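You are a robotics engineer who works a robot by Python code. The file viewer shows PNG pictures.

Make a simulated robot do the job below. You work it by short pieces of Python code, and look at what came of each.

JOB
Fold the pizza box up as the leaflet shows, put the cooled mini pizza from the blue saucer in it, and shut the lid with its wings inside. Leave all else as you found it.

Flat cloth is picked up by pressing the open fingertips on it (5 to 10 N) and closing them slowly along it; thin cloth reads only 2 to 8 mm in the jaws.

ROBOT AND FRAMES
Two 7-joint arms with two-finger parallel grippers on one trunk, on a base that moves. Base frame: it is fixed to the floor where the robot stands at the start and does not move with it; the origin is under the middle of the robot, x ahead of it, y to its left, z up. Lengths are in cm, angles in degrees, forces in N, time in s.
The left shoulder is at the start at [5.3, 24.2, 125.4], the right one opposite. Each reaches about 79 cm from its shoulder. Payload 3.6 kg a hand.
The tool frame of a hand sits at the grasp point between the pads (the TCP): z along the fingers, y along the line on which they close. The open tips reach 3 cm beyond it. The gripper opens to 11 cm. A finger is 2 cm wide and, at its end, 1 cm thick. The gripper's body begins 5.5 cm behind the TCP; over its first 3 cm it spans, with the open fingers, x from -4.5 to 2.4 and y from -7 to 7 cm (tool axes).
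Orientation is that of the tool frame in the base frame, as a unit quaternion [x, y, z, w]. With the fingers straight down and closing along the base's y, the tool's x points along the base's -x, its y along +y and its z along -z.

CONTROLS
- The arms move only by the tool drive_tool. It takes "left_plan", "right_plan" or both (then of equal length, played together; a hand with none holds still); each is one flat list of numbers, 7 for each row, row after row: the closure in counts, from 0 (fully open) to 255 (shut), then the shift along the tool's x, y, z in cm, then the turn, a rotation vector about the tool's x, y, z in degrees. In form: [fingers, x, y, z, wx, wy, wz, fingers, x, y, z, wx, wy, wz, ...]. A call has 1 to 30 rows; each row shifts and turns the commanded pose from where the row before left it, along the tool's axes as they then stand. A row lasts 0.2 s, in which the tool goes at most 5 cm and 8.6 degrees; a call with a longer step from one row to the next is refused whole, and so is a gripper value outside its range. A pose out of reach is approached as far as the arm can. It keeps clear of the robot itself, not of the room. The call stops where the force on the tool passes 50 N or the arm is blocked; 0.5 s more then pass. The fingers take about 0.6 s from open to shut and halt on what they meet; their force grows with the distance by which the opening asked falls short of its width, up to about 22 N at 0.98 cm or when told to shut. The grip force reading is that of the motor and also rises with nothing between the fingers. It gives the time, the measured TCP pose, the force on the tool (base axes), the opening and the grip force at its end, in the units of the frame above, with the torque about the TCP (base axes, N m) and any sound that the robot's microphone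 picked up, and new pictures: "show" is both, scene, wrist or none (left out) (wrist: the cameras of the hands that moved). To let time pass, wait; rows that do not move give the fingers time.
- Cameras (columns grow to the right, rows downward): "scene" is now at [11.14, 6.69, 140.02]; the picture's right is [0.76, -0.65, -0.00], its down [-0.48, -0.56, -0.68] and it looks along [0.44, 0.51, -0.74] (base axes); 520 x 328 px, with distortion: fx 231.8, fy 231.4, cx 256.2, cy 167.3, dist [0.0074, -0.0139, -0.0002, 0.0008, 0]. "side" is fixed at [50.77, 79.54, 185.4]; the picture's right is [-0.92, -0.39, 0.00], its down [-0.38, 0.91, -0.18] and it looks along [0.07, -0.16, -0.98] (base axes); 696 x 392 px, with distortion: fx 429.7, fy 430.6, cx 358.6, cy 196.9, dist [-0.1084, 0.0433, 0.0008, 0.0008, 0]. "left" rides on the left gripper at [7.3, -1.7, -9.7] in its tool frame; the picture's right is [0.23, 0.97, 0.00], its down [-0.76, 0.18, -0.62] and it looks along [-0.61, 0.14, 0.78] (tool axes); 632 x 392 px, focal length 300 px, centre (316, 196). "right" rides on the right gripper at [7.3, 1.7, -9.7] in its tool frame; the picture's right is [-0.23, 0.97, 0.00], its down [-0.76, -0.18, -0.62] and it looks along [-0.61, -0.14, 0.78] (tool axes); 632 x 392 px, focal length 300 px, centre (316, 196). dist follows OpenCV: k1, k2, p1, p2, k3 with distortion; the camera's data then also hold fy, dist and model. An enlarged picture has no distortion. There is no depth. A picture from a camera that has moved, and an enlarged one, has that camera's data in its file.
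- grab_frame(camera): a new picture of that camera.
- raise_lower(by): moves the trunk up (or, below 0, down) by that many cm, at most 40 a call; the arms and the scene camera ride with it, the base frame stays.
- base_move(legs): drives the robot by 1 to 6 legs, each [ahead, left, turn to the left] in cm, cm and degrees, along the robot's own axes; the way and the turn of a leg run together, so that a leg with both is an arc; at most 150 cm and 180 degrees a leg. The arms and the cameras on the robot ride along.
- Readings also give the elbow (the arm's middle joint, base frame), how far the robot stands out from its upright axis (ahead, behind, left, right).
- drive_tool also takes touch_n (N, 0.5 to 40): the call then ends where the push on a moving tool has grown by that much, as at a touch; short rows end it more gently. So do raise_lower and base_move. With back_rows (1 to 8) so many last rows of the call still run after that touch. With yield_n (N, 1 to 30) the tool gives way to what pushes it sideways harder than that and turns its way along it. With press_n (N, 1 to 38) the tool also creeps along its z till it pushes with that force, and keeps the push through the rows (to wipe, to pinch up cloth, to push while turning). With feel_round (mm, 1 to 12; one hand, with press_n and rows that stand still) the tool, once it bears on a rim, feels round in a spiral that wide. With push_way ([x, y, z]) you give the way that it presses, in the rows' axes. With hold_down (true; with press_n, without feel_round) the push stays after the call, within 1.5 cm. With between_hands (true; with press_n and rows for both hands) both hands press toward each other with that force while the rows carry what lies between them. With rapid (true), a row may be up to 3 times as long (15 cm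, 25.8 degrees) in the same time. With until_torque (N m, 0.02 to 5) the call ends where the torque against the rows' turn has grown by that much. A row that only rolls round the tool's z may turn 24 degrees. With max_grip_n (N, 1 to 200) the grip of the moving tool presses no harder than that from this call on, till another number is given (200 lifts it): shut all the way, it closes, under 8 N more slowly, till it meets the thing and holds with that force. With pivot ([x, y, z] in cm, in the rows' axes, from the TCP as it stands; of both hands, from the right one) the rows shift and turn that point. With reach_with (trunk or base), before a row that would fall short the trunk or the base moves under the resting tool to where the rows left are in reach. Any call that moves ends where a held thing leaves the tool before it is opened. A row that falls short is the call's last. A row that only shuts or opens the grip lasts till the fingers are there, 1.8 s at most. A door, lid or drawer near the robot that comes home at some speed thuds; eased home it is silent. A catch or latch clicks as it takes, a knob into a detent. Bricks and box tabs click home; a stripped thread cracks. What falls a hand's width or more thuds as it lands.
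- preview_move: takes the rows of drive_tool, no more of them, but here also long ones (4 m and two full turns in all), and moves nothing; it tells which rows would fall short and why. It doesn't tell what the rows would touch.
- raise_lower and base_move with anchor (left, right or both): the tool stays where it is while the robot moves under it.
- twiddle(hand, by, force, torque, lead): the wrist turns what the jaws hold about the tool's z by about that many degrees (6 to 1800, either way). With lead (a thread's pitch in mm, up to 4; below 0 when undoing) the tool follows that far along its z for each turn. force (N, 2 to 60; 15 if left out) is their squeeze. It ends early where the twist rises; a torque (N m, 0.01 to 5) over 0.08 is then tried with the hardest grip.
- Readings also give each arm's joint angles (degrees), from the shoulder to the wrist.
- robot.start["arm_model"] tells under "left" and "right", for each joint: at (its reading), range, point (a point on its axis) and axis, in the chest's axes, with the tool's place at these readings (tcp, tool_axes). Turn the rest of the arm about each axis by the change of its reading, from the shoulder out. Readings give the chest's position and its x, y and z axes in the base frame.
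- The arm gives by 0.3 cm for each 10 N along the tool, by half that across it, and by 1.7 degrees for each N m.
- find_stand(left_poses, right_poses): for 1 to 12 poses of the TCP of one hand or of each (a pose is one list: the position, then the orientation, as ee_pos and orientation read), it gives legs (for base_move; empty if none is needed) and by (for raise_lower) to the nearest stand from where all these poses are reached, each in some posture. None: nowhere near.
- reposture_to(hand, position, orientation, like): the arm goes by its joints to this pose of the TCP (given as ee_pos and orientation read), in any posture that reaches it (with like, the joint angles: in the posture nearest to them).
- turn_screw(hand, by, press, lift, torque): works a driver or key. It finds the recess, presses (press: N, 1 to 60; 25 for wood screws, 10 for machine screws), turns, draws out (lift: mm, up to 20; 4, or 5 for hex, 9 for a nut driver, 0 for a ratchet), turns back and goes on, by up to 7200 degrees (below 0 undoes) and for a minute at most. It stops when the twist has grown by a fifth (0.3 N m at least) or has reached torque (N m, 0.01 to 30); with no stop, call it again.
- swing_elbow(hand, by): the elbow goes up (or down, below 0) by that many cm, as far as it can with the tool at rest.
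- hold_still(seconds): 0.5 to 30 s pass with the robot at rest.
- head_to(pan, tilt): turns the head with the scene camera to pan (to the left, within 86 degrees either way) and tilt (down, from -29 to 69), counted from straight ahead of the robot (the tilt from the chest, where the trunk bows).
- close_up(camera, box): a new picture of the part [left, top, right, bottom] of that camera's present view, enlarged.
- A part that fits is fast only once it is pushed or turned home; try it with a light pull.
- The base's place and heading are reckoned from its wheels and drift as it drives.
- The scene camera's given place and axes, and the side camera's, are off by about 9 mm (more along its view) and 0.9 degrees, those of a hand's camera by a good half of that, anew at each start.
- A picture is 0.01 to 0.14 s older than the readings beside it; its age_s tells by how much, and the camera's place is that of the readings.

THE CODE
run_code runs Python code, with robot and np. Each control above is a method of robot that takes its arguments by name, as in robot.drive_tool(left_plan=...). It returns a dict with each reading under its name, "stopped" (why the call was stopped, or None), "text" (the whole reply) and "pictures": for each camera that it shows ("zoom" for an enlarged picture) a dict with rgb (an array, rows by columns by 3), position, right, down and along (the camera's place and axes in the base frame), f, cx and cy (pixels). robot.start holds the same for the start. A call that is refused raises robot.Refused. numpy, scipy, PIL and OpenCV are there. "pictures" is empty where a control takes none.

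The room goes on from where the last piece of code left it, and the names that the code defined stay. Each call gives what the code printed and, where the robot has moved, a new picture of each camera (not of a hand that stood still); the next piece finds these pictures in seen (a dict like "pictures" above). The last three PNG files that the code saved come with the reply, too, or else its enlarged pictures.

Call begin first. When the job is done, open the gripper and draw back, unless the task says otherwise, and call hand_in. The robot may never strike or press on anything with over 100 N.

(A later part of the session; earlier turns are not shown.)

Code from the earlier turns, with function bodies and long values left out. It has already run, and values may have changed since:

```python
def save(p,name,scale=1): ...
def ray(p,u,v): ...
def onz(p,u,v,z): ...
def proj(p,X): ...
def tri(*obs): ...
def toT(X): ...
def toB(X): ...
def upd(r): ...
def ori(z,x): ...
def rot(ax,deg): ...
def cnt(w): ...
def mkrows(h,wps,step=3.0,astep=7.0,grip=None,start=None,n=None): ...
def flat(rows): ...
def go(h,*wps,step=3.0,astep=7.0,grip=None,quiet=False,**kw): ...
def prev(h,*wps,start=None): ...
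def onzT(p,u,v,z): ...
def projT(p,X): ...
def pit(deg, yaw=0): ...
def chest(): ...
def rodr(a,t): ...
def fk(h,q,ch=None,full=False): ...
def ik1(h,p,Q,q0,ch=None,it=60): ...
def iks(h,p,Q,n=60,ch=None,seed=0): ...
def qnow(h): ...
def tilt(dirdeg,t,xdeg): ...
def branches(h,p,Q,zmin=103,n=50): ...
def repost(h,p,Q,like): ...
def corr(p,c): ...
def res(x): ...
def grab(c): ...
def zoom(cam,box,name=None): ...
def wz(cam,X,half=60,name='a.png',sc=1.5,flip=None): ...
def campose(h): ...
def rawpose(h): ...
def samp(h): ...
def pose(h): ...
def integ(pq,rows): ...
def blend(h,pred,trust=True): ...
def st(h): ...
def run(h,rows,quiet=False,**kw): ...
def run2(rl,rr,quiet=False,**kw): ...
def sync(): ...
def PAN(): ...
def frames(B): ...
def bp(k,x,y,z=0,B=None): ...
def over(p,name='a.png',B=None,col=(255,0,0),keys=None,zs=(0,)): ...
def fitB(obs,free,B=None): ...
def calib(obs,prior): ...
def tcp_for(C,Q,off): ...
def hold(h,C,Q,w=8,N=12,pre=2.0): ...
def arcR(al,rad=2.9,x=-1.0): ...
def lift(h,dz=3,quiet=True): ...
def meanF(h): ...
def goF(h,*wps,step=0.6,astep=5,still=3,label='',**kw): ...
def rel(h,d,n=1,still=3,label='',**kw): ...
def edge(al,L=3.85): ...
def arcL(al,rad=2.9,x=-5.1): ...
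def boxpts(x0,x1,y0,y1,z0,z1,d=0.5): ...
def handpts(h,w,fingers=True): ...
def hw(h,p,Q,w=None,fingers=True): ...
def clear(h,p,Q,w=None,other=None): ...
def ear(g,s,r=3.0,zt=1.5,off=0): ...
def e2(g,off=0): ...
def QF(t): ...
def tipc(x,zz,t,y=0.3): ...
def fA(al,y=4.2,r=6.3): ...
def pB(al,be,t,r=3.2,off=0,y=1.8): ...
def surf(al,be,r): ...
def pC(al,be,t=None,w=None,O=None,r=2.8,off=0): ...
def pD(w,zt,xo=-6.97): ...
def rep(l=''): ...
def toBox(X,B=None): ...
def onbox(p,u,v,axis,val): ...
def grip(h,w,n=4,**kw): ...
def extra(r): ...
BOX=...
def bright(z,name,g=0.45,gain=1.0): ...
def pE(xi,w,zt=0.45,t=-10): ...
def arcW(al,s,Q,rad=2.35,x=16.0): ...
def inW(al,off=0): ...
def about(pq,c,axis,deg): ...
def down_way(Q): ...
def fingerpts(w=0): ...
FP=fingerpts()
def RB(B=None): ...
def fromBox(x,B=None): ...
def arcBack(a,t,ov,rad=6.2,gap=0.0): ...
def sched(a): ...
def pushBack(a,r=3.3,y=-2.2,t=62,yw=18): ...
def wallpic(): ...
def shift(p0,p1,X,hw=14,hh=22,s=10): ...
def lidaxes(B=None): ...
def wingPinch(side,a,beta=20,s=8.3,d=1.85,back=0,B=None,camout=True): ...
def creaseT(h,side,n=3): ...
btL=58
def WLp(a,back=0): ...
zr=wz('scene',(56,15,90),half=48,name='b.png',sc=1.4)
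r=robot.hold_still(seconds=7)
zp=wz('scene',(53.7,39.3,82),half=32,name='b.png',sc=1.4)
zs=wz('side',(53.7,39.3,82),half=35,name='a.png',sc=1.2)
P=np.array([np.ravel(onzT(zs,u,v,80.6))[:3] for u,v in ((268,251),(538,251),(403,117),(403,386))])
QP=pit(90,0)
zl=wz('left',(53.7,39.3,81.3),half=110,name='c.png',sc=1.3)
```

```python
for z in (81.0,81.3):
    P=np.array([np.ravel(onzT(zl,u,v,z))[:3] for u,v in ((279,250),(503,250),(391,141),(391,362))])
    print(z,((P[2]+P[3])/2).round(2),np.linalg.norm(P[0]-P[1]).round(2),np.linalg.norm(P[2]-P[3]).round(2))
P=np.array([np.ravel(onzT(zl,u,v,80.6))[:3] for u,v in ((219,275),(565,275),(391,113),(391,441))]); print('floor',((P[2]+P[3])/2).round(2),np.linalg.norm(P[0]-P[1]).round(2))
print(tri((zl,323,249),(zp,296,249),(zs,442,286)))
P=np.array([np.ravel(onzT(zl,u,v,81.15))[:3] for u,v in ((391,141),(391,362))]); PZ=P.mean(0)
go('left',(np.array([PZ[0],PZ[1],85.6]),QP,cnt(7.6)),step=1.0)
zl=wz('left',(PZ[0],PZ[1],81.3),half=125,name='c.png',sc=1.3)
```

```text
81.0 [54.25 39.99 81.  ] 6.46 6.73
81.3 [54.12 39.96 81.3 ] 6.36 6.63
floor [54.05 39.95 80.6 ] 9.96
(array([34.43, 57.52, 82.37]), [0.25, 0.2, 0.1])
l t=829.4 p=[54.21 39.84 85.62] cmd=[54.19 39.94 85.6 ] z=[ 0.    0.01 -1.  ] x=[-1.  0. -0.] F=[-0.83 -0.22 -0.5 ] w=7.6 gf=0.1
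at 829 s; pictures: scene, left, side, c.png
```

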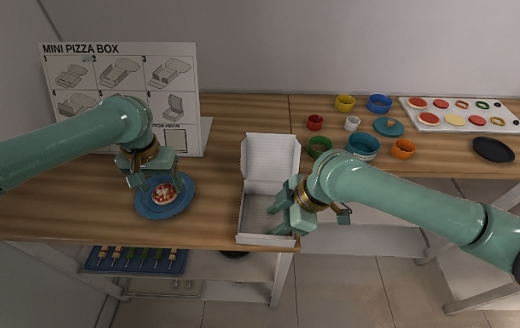

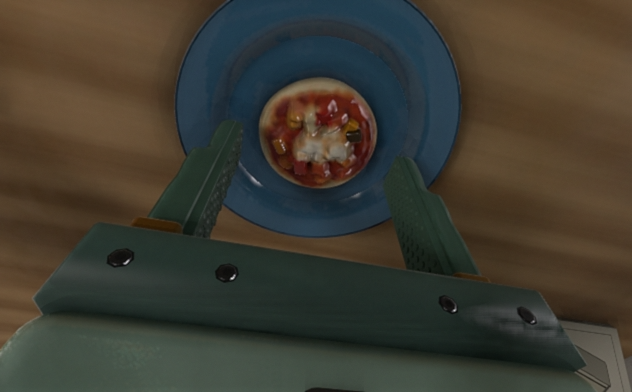

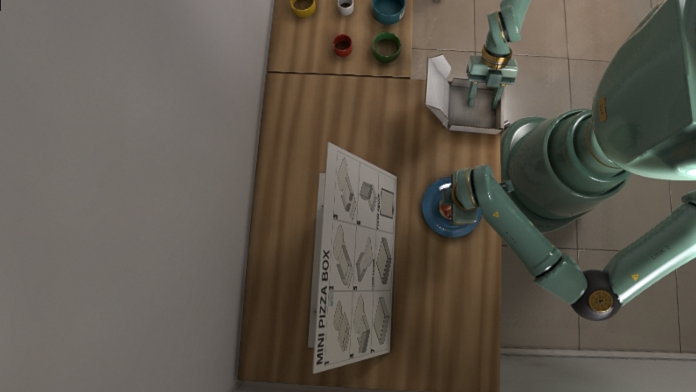

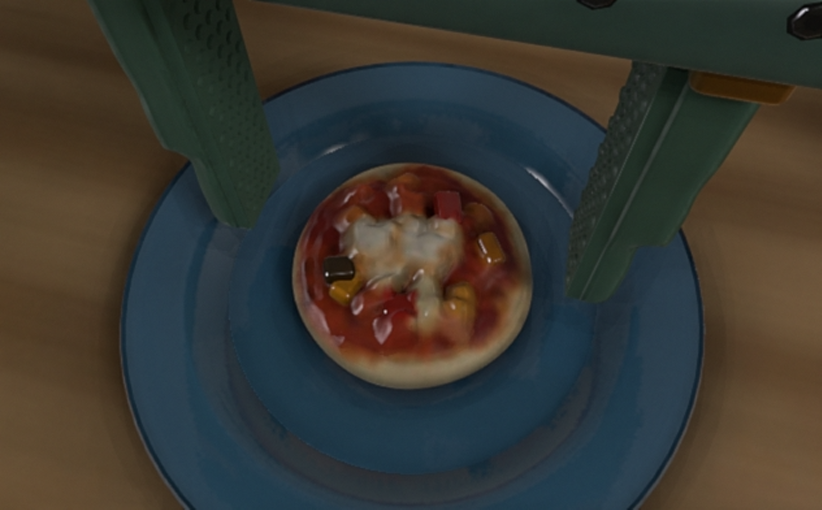

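```python
P=np.array([np.ravel(onzT(zl,u,v,81.2))[:3] for u,v in ((412,163),(412,389))]); print(P.mean(0))
PZ=(P.mean(0)+np.array([54.0,39.85,81.2]))/2
go('left',(np.array([PZ[0],PZ[1],84.3]),QP),step=0.5,touch_n=3)
r=go('left',(np.array([PZ[0],PZ[1],83.2]),QP),step=0.12,touch_n=2.5)
sync()
zt=pose('left')[0][2]; print('touch z',zt)
rel('left',(0,0,0.15),n=2)
grip('left',0,n=8,max_grip_n=6)
zl=wz('left',(PZ[0],PZ[1],81.3),half=125,name='c.png',sc=1.3)
```

```text
[54.02 39.87 81.2 ]
l t=830.3 p=[54.03 39.82 84.38] cmd=[54.02 39.85 84.32] z=[-0.  0. -1.] x=[-1. -0.  0.] F=[ 0.32 -0.01  0.2 ] w=7.6 gf=0.0 
   >> stopped in row 10 (left hand): the force on the tool changed by as much as was asked; the commanded pose now lies on the row's line, as far along as the tool got
l t=832.9 p=[53.91 39.95 83.53] cmd=[53.91 39.95 83.53] z=[ 0. -0. -1.] x=[-1.  0. -0.] F=[-0.83 -0.75  0.3 ] w=7.6 gf=0.1 STOP
touch z 83.53
 l [54.05 39.89 83.75] F [ 0.18  0.17 -0.03] other [ 0.18 -0.94 13.87] 
grip 0 -> 6.49 6.1 [-0.05  0.12  0.15]
at 837 s; pictures: scene, left, side, c.png
```

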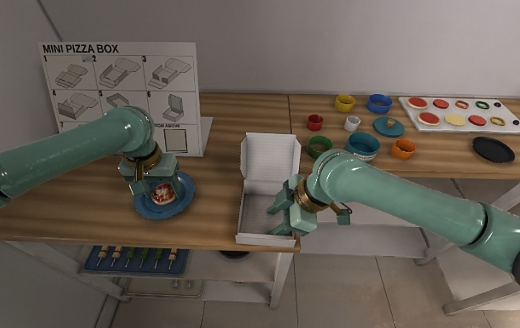

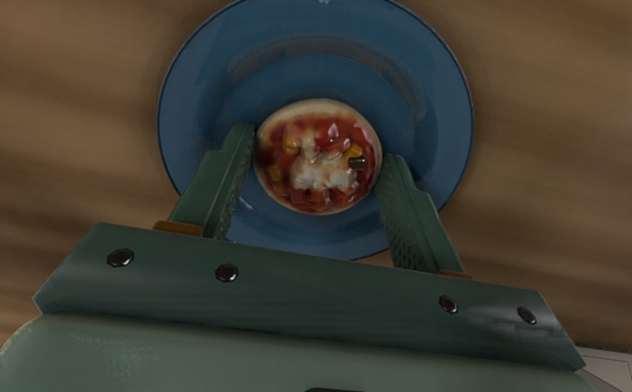

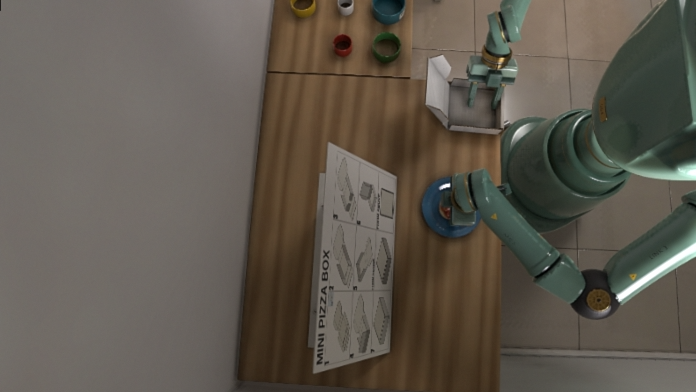

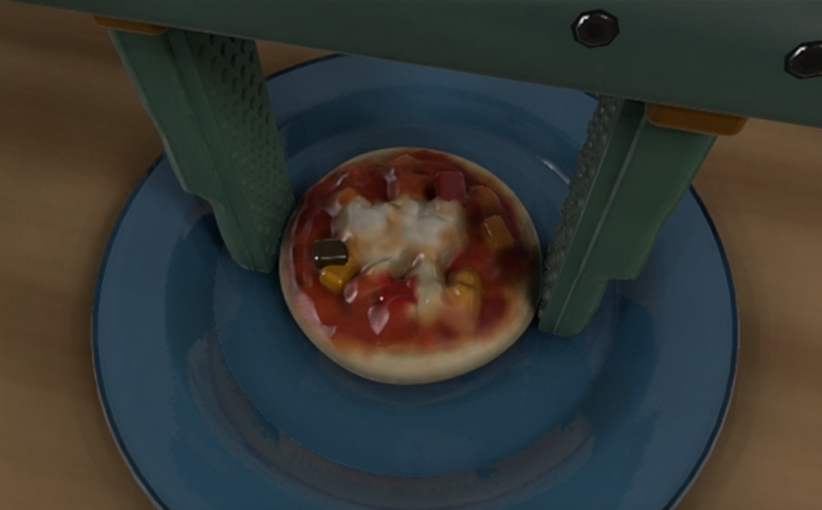

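```python
sync()
pr_,Qr_=pose('right')
go('right',(pr_+np.array([0.3,0,1.0]),Qr_),step=0.3,quiet=True)
go('right',(pr_+np.array([0.3,-1,7]),Qr_),(pr_+np.array([0,-14,13]),Qr_),step=1.5)
p,Q=pose('left')
goF('left',(p+np.array([0,0,2.5]),Q),step=0.4)
st('left')
zl=wz('left',(PZ[0],PZ[1],83.8),half=125,name='c.png',sc=1.3)
zr=wz('scene',(50,14,84),half=42,name='b.png',sc=1.4)
over(zr,'b.png',keys=['base','sideL','sideR','front','strip','back'])
```

```text
r t=841.4 p=[46.39 -2.15 96.41] cmd=[46.4  -2.21 96.34] z=[ 0.02  0.51 -0.86] x=[-0.03 -0.86 -0.51] F=[ 0.66 -0.79  0.9 ] w=5.0 gf=0.1 
 l [53.84 39.92 86.12] cmd [53.99 39.9  86.22] F [ 0.14 -0.06 -0.36] other [-0.    0.04  0.02] 
l t=844.1 p=[53.84 39.92 86.12] cmd=[53.99 39.9  86.22] z=[-0. -0. -1.] x=[-1.  0.  0.] F=[ 0.09 -1.43  0.6 ] w=6.49 gf=6.1
at 844 s; pictures: scene, right, left, side, c.png, b.png
```

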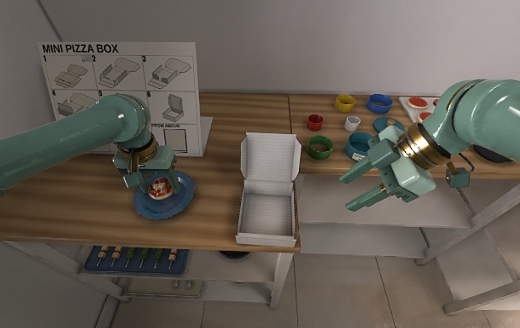

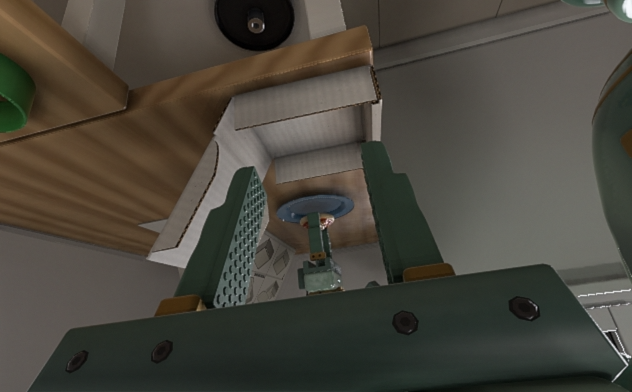

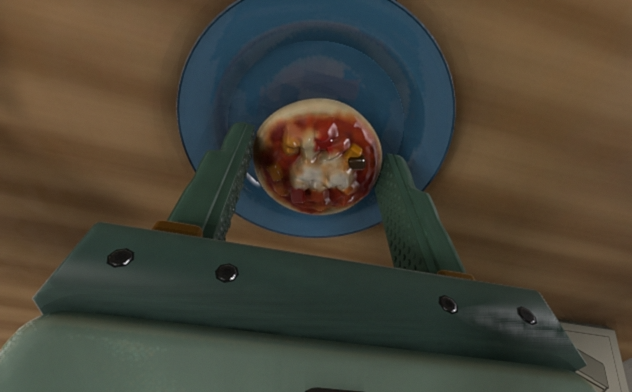

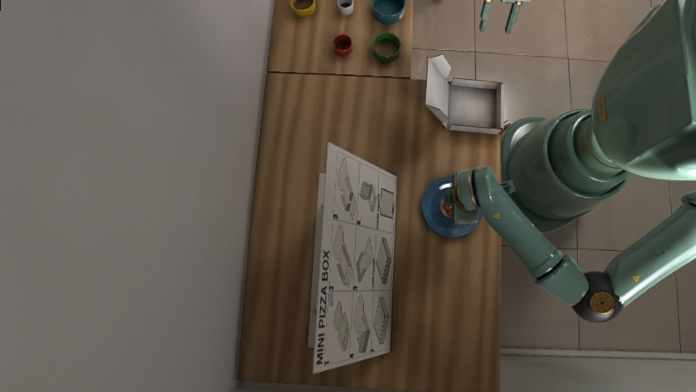

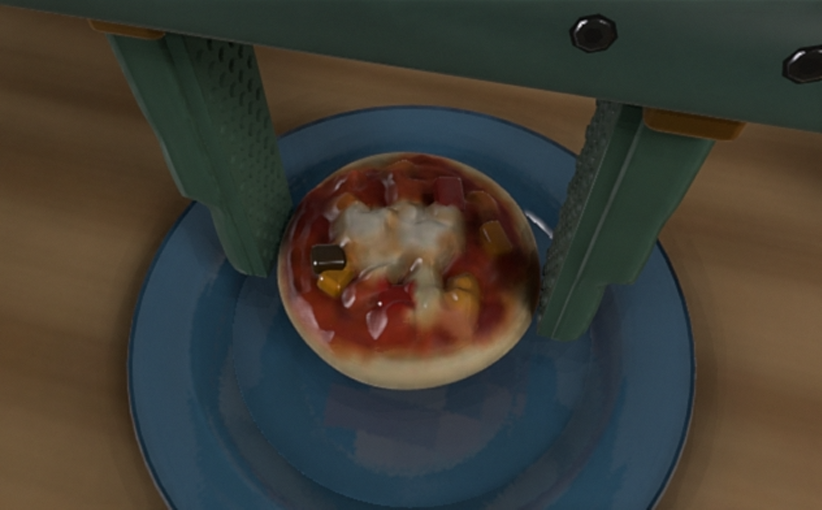

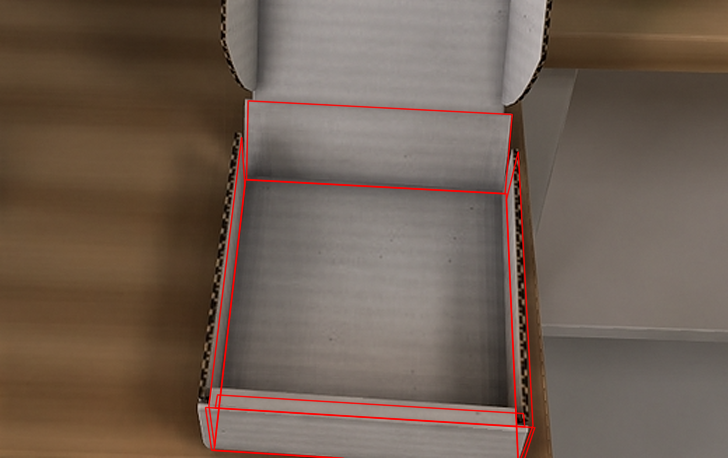

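```python
C=bp('base',0.2,0); QP2=pit(90,BOX['yaw'])
go('left',(np.array([54,39.9,90.5]),QP),step=0.8,quiet=True)
go('left',(np.array([C[0],C[1],90.5]),QP2),step=1.5)
go('left',(np.array([C[0],C[1],85.0]),QP2),step=0.7,touch_n=4)
zl=wz('left',(C[0],C[1],82),half=150,name='c.png',sc=1.3)
over(zl,'c.png',keys=['base','sideL','sideR','front','strip','back'])
```

```text
l t=849.8 p=[48.38 13.58 90.49] cmd=[48.3  13.59 90.5 ] z=[-0.  0. -1.] x=[-1.    0.02  0.  ] F=[ 0.24 -0.2   0.1 ] w=6.49 gf=5.7 
l t=852.5 p=[48.4  13.59 84.82] cmd=[48.3  13.59 84.95] z=[ 0.  0. -1.] x=[-1.    0.03 -0.  ] F=[-0.12  0.26  0.  ] w=6.49 gf=5.8
at 852 s; pictures: scene, left, side, c.png
```

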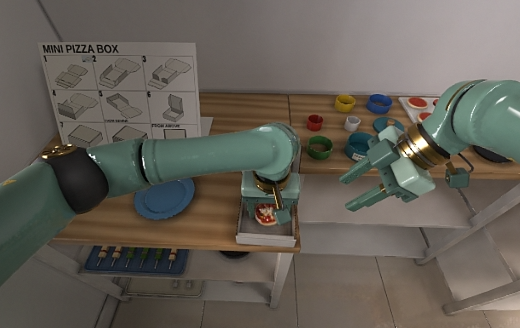

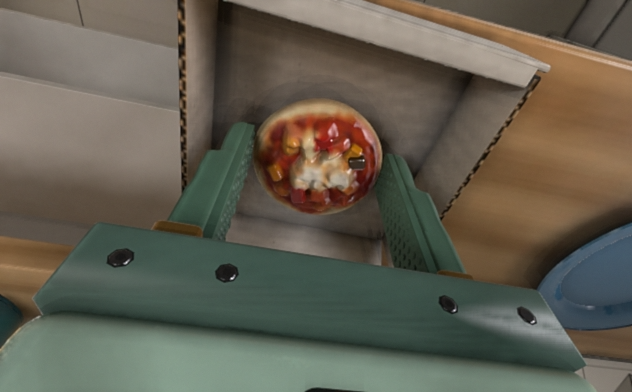

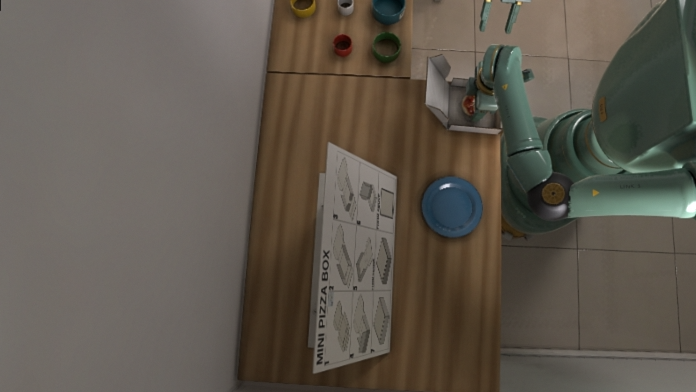

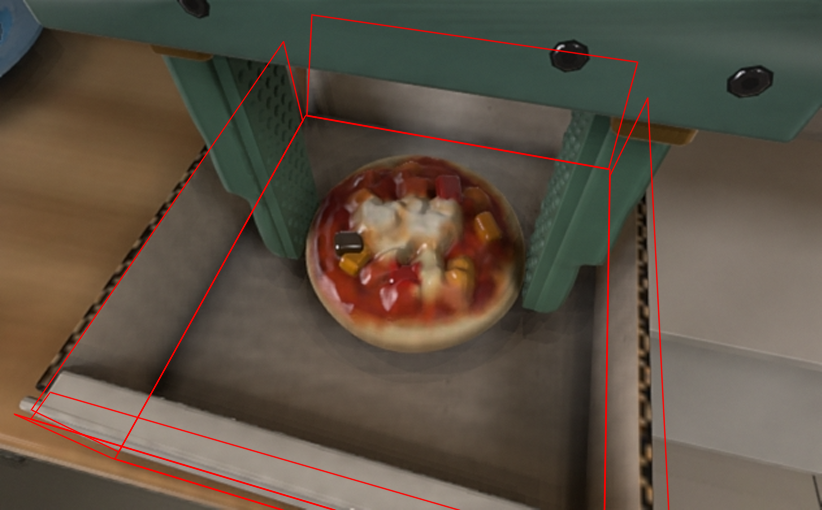

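```python
go('left',(np.array([C[0],C[1]+0.15,84.0]),QP2),step=0.3,touch_n=4,quiet=True)
r=goF('left',(np.array([C[0],C[1]+0.15,83.4]),QP2),step=0.1,touch_n=3)
sync()
grip('left',7.6,n=5,max_grip_n=200)
p,Q=pose('left')
go('left',(p+np.array([0,0,2.5]),Q),step=0.5,quiet=True)
go('left',(p+np.array([0,0,10]),Q),step=1.5)
zl=wz('left',(C[0],C[1],82),half=150,name='c.png',sc=1.3)
```

```text
l [48.33 13.83 83.47] cmd [48.28 13.77 83.42] F [ 0.15 -0.61  1.24] other [-0.04 -0.1  -0.08] 
grip 7.6 -> 7.59 0.1 [ 0.12 -0.15  0.18]
l t=859.9 p=[48.38 13.67 93.32] cmd=[48.33 13.79 93.43] z=[-0. -0. -1.] x=[-1.    0.03  0.  ] F=[-0.41  0.05  0.  ] w=7.59 gf=0.0
at 860 s; pictures: scene, left, side, c.png
```

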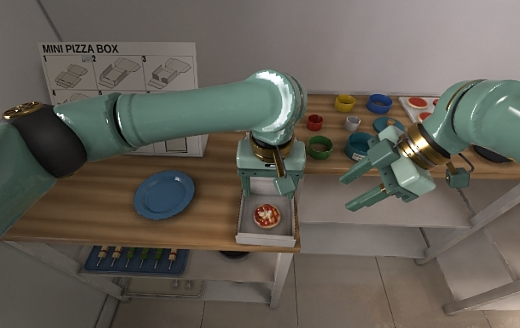

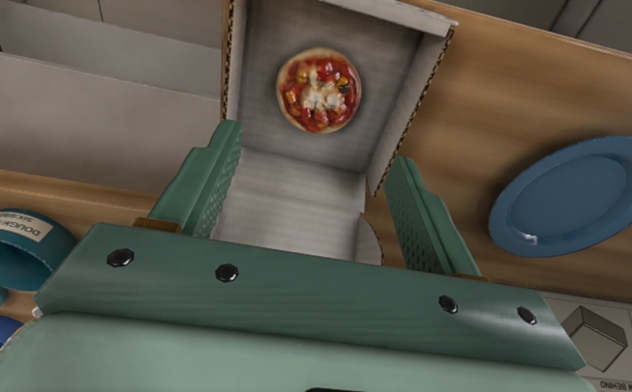

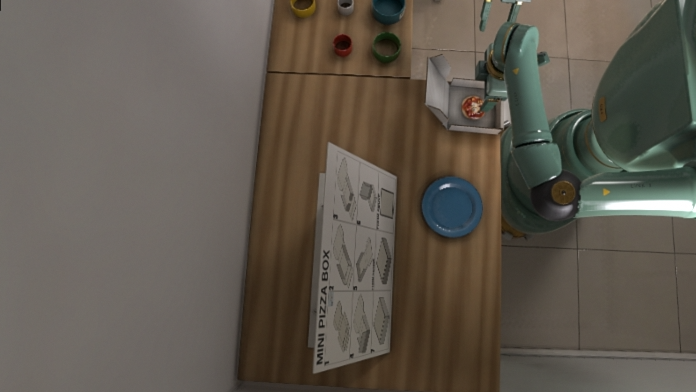

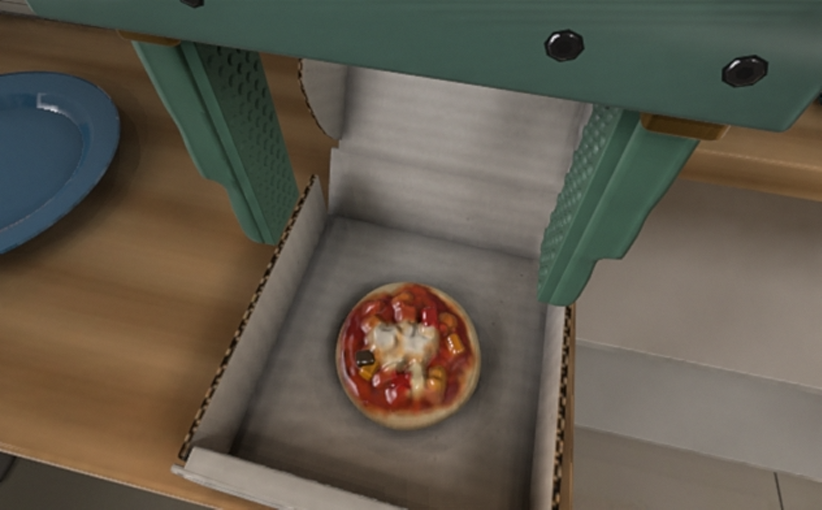

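```python
obs=[(zl,'sideL',(6.27,10,-0.15),(316,175)),(zl,'sideL',(-6.43,10,-0.15),(183,457)),(zl,'back',(10.6,6.1),(331,148)),(zl,'base',(6.6,6.15),(327,214))]
Bt=fitB(obs,['u','v','yaw','back'])
over(zl,'c.png',B=Bt,keys=['base','sideL','sideR','front','strip','back','wingL'])
zq=wz('side',(53,13,86),half=45,name='a.png',sc=1.4)
over(zq,'a.png',keys=['base','sideL','sideR','front','strip','back','lid','wingL','wingR'])
BOX.update(u=48.1,v=13.68,yaw=-1.6)
QLr=pit(60,BOX['yaw']); CLr=fromBox([-6.3,0,4.15]); pLr=tcp_for(CLr,QLr,(1,0,3))
def pushLid(t1,t2,s=7,gap=0,ov=2.3,t=72,yw=12):
    B=dict(BOX,back=t1,lid=t2); o,es,ey,ni=lidaxes(B)
    Q=tilt(90+B['yaw']+yw,t,-90+B['yaw']+yw)
    P=Q.apply(FP[FP[:,2]>0.55]); T=Q.apply([0,0,3])
    h=((P-T)@ni).max(); oy=((P-T)@ey).max()
    return o+es*s+ey*(-5.9+ov-oy)-ni*(0.3+h+gap)-T,Q
seq=[(60,0),(75,2),(90,8),(93,20),(93,32),(93,44)]
print([pushLid(*a)[0].round(1) for a in seq],[clear('right',*pushLid(*a),0,other=(pLr,QLr,7)) for a in seq])
s0=pushLid(60,0,gap=1.0)
prev('right',(s0[0]+[-1,-6,3],s0[1]),s0,*[pushLid(*a) for a in seq])
prev('left',(pLr+[0,0,4],QLr),(pLr,QLr))
```

```text
{'u': 48.33, 'v': 13.58, 'yaw': -1.44, 'back': 68.54} res [-1. -3. -1.  2.  0.  0.  2. -2.]
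[array([62. ,  6.4, 89.9]), array([59.2,  6.5, 91.6]), array([55.4,  6.6, 92.4]), array([53.5,  6.6, 92.3]), array([52.2,  6.7, 91.9]), array([50.9,  6.7, 91.2])] [(16.8, 83.2), (14.3, 84.9), (11.2, 85.6), (9.7, 85.6), (8.6, 85.2), (7.1, 84.5)]
every row is in reach
every row is in reach
at 860 s; pictures: scene, side, c.png, a.png
```

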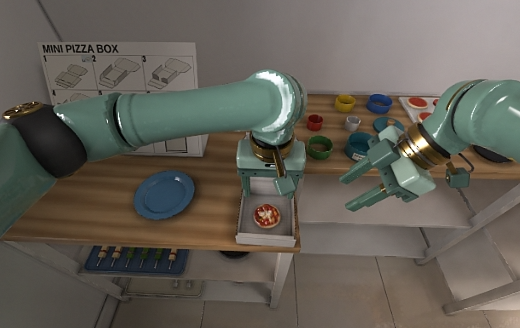

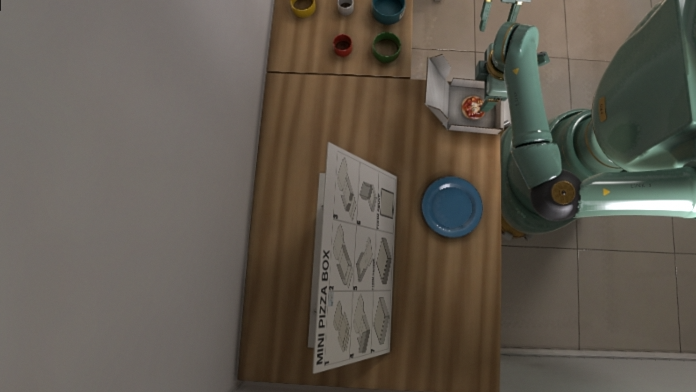

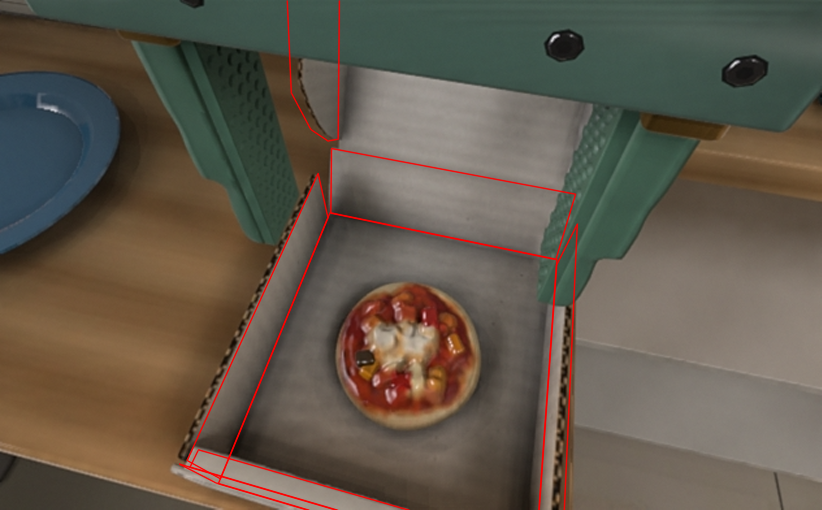

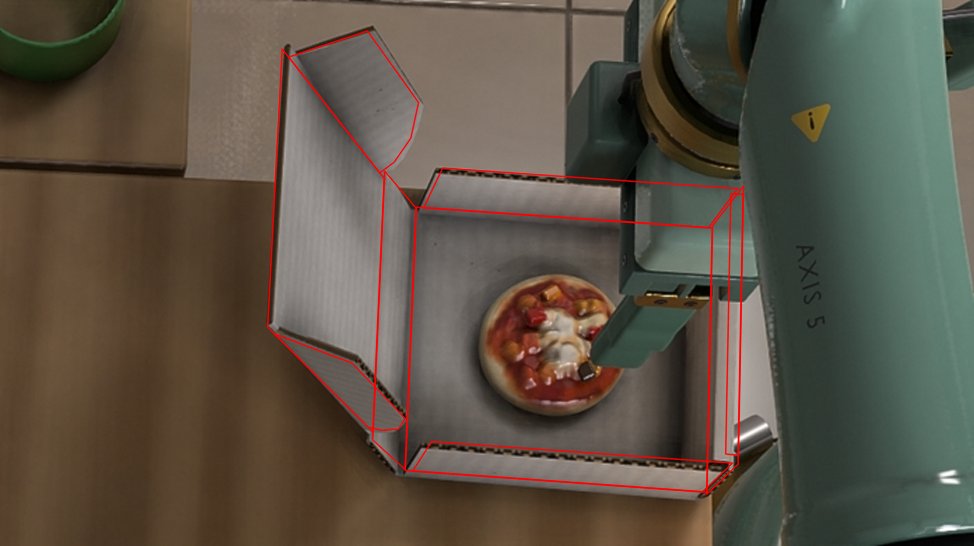

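```python
CLr=CLr+np.array([0.15,0,0]); pLr=tcp_for(CLr,QLr,(1,0,3))
go('left',(pLr+[0,0,4],QLr,cnt(7)),step=1.5)
r=hold('left',CLr,QLr,w=7,N=11)
go('right',(s0[0]+[-2,-7,5],s0[1],255),step=2.0,quiet=True)
go('right',(s0[0]+[0,-3,0.5],s0[1]),s0,step=0.8,touch_n=4)
zq=wz('side',(52,12,86),half=50,name='a.png',sc=1.4)
zl=wz('left',fromBox([-6,0,4]),half=150,name='c.png',sc=1.3)
```

```text
l t=861.3 p=[41.09 13.7  91.39] cmd=[41.26 13.83 91.53] z=[ 0.51 -0.02 -0.86] x=[-0.86  0.03 -0.51] F=[0.35 0.08 0.  ] w=7.02 gf=0.0 
   >> stopped in row 7 (left hand): the force on the tool changed by as much as was asked; the commanded pose now lies on the row's line, as far along as the tool got
l t=865.9 p=[41.17 13.83 87.23] cmd=[41.16 13.85 86.99] z=[ 0.51 -0.02 -0.86] x=[-0.86  0.02 -0.51] F=[ 0.83 -0.64 12.  ] w=7.01 gf=0.0 
r t=872.1 p=[62.78  6.55 89.28] cmd=[62.88  6.41 89.4 ] z=[-0.17  0.93 -0.31] x=[ 0.05 -0.31 -0.95] F=[-0.42  0.59  0.2 ] w=0.01 gf=17.1
at 872 s; pictures: scene, right, left, side, a.png, c.png
```

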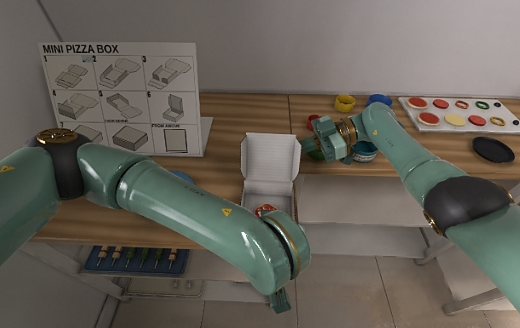

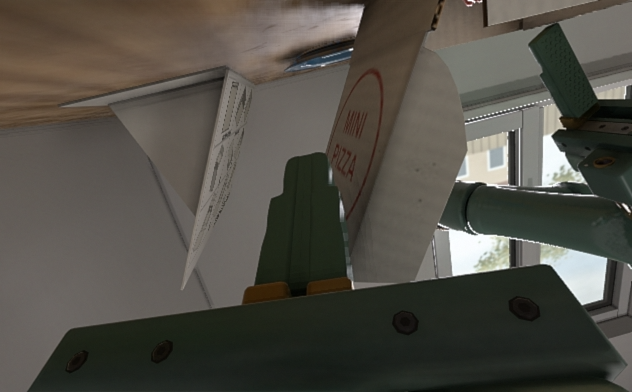

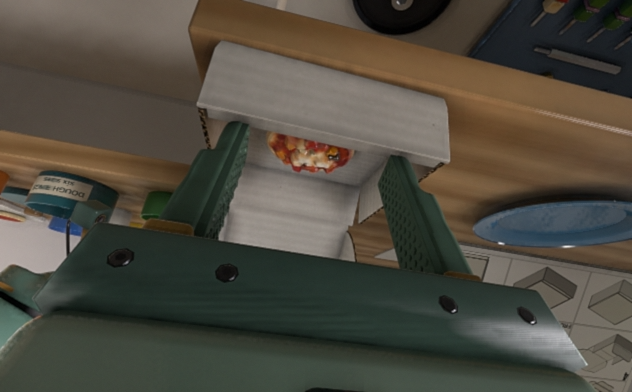

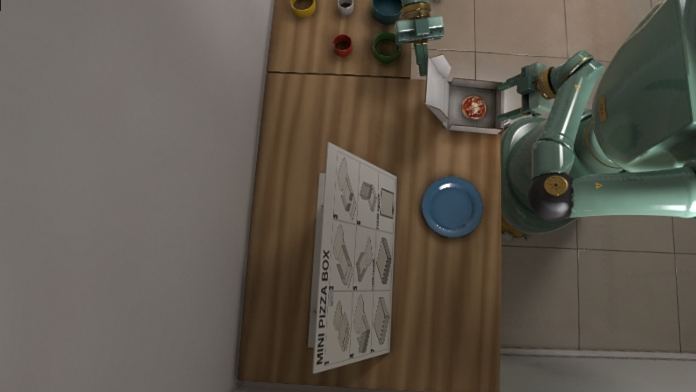

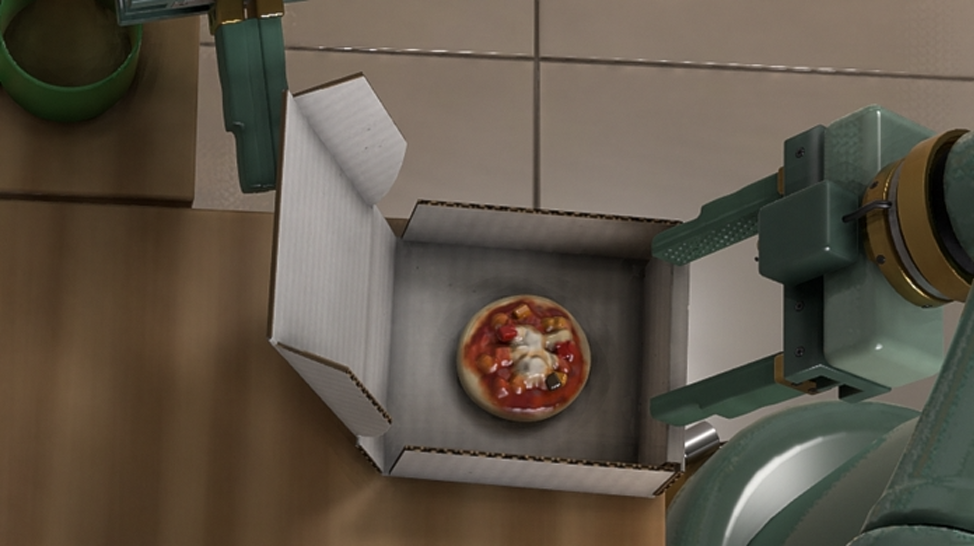

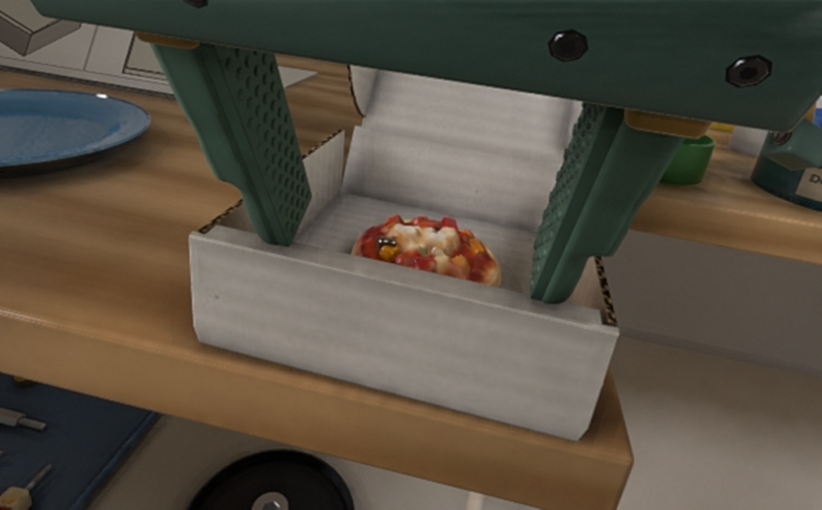

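```python
goF('right',*[pushLid(*a) for a in [(60,2),(68,5),(76,8),(84,12)]],step=0.5,touch_n=6)
goF('right',*[pushLid(*a) for a in [(90,18),(92,25),(93,31)]],step=0.4,touch_n=6)
zq=wz('side',(50,13,86),half=45,name='a.png',sc=1.4)
over(zq,'a.png',B=dict(BOX,back=93,lid=31),keys=['sideL','sideR','back','lid','wingL','wingR'])
zl=wz('left',fromBox([2,0,6]),half=150,name='c.png',sc=1.3)
zh=wz('right',fromBox([4,-6,6]),half=150,name='b.png',sc=1.3)
```

```text
r [56.08  6.51 92.3 ] cmd [56.08  6.54 92.33] F [ 0.18 -0.18  0.03] other [-0.08 -0.57 10.71] 
 r [52.26  6.66 92.05] cmd [52.28  6.66 91.97] F [ 1.92 -0.05  0.36] other [-2.39  1.52 11.19]
at 880 s; pictures: scene, right, side, a.png, c.png, b.png
```

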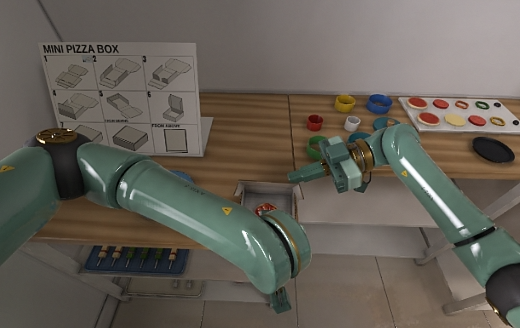

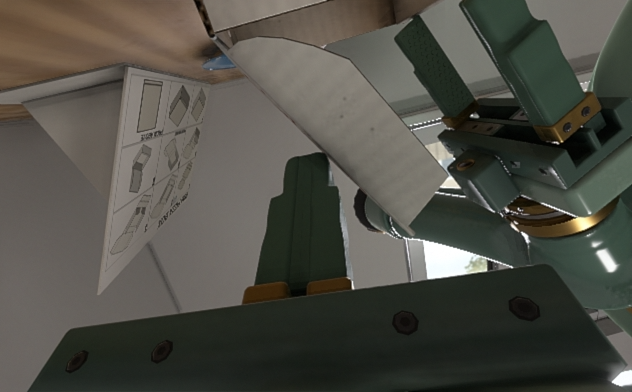

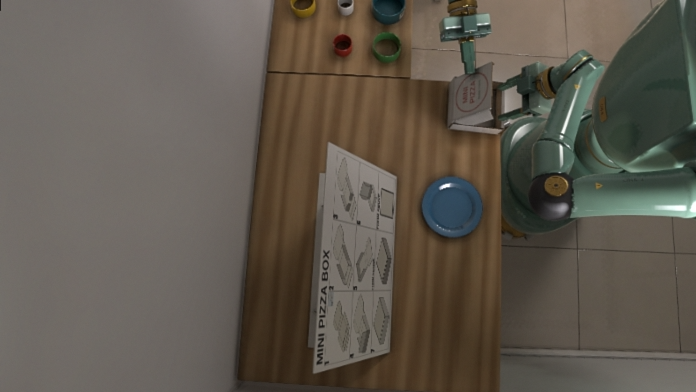

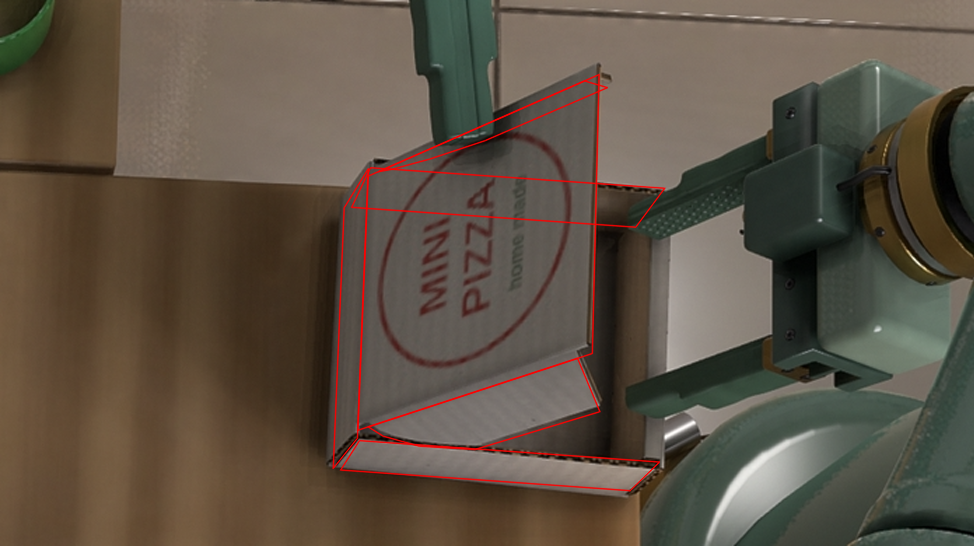

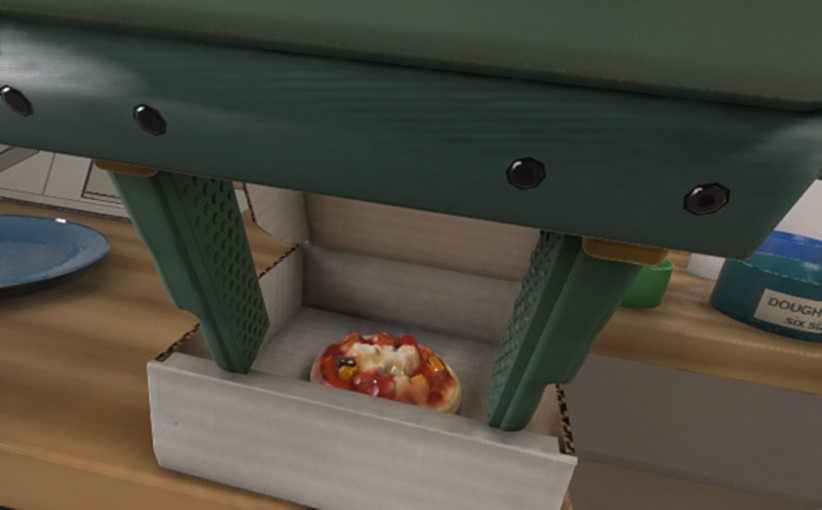

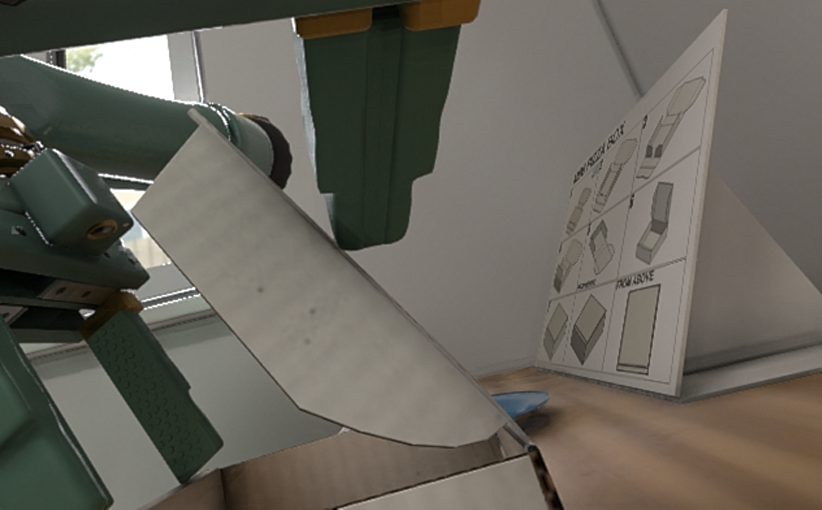

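```python
goF('right',*[pushLid(*a) for a in [(93,37),(93,43)]],step=0.25,touch_n=5)
zh=wz('right',fromBox([4,-6,5]),half=100,name='b.png',sc=1.3)
for i in range(4):
    r=robot.hold_still(seconds=10); upd(r); print(meanF('right'))
zq=wz('side',(50,13,86),half=45,name='a.png',sc=1.4)
over(zq,'a.png',B=dict(BOX,back=93,lid=43),keys=['sideL','sideR','back','lid','wingL','wingR'])
```

```text
r [50.95  6.72 91.34] cmd [50.97  6.7  91.29] F [ 1.71  0.05 -0.03] other [-3.12  1.72 11.43] 
[ 1.42 -0.05  0.02]
[ 1.21 -0.02  0.02]
[ 1.11 -0.05  0.03]
[ 1.02 -0.03 -0.02]
at 922 s; pictures: scene, right, side, b.png, a.png
```

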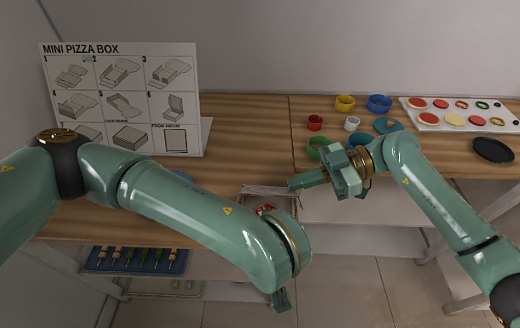

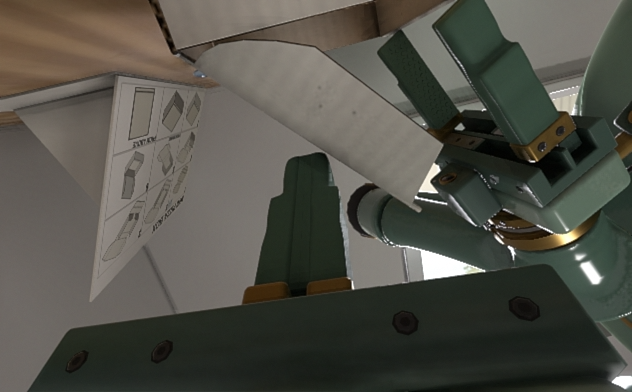

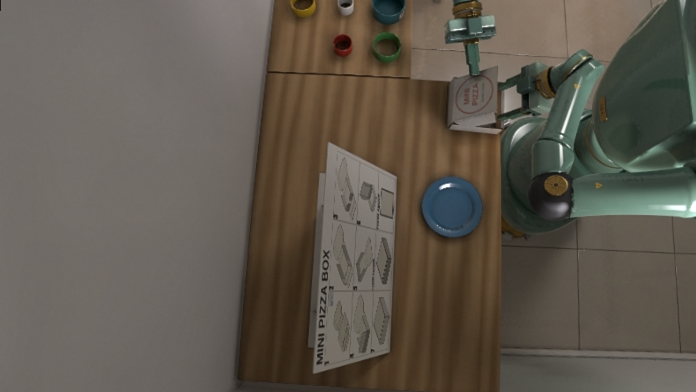

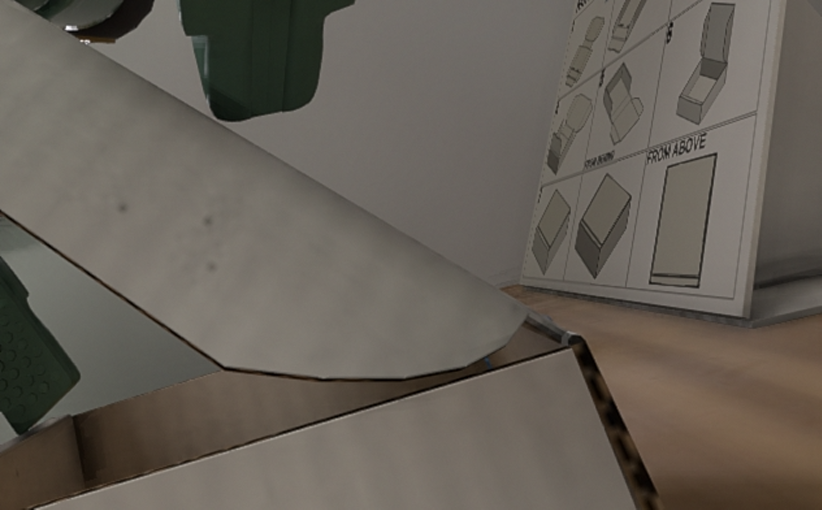

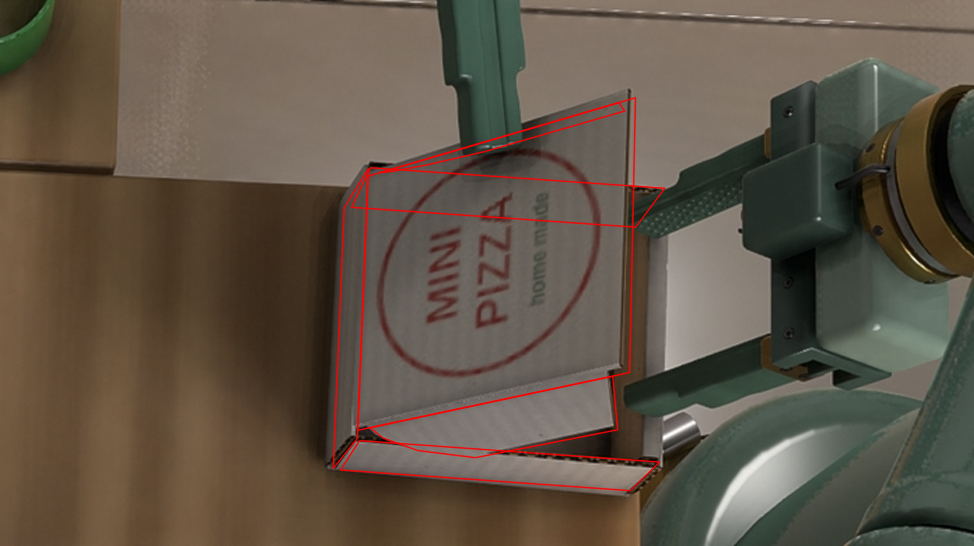

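```python
goF('right',pushLid(93,47),step=0.15,touch_n=4)
for i in range(3):
    r=robot.hold_still(seconds=15); upd(r); print(meanF('right'))
goF('right',*[pushLid(*a) for a in [(90,42),(85,37),(80,33),(75,30)]],step=0.25)
goF('right',*[pushLid(*a) for a in [(70,26),(66,22)]],step=0.25)
zq=wz('side',(51,13,86),half=45,name='a.png',sc=1.4)
zh=wz('right',fromBox([5,-6,8]),half=170,name='b.png',sc=1.3)
```

```text
r [50.72  6.6  90.89] cmd [50.61  6.68 90.96] F [ 0.92 -0.68  0.31] other [-0.06  0.59 11.11] 
[ 0.84 -0.26  0.08]
[ 0.84 -0.15  0.02]
[ 0.85 -0.14  0.02]
 r [55.54  6.52 92.07] cmd [55.66  6.55 92.21] F [0.11 0.03 0.14] other [-0.26  0.06 11.31] 
 r [58.19  6.41 91.9 ] cmd [58.3   6.47 91.87] F [ 0.32 -0.2  -0.39] other [-0.17 -0.01 11.07]
at 977 s; pictures: scene, right, side, a.png, b.png
```

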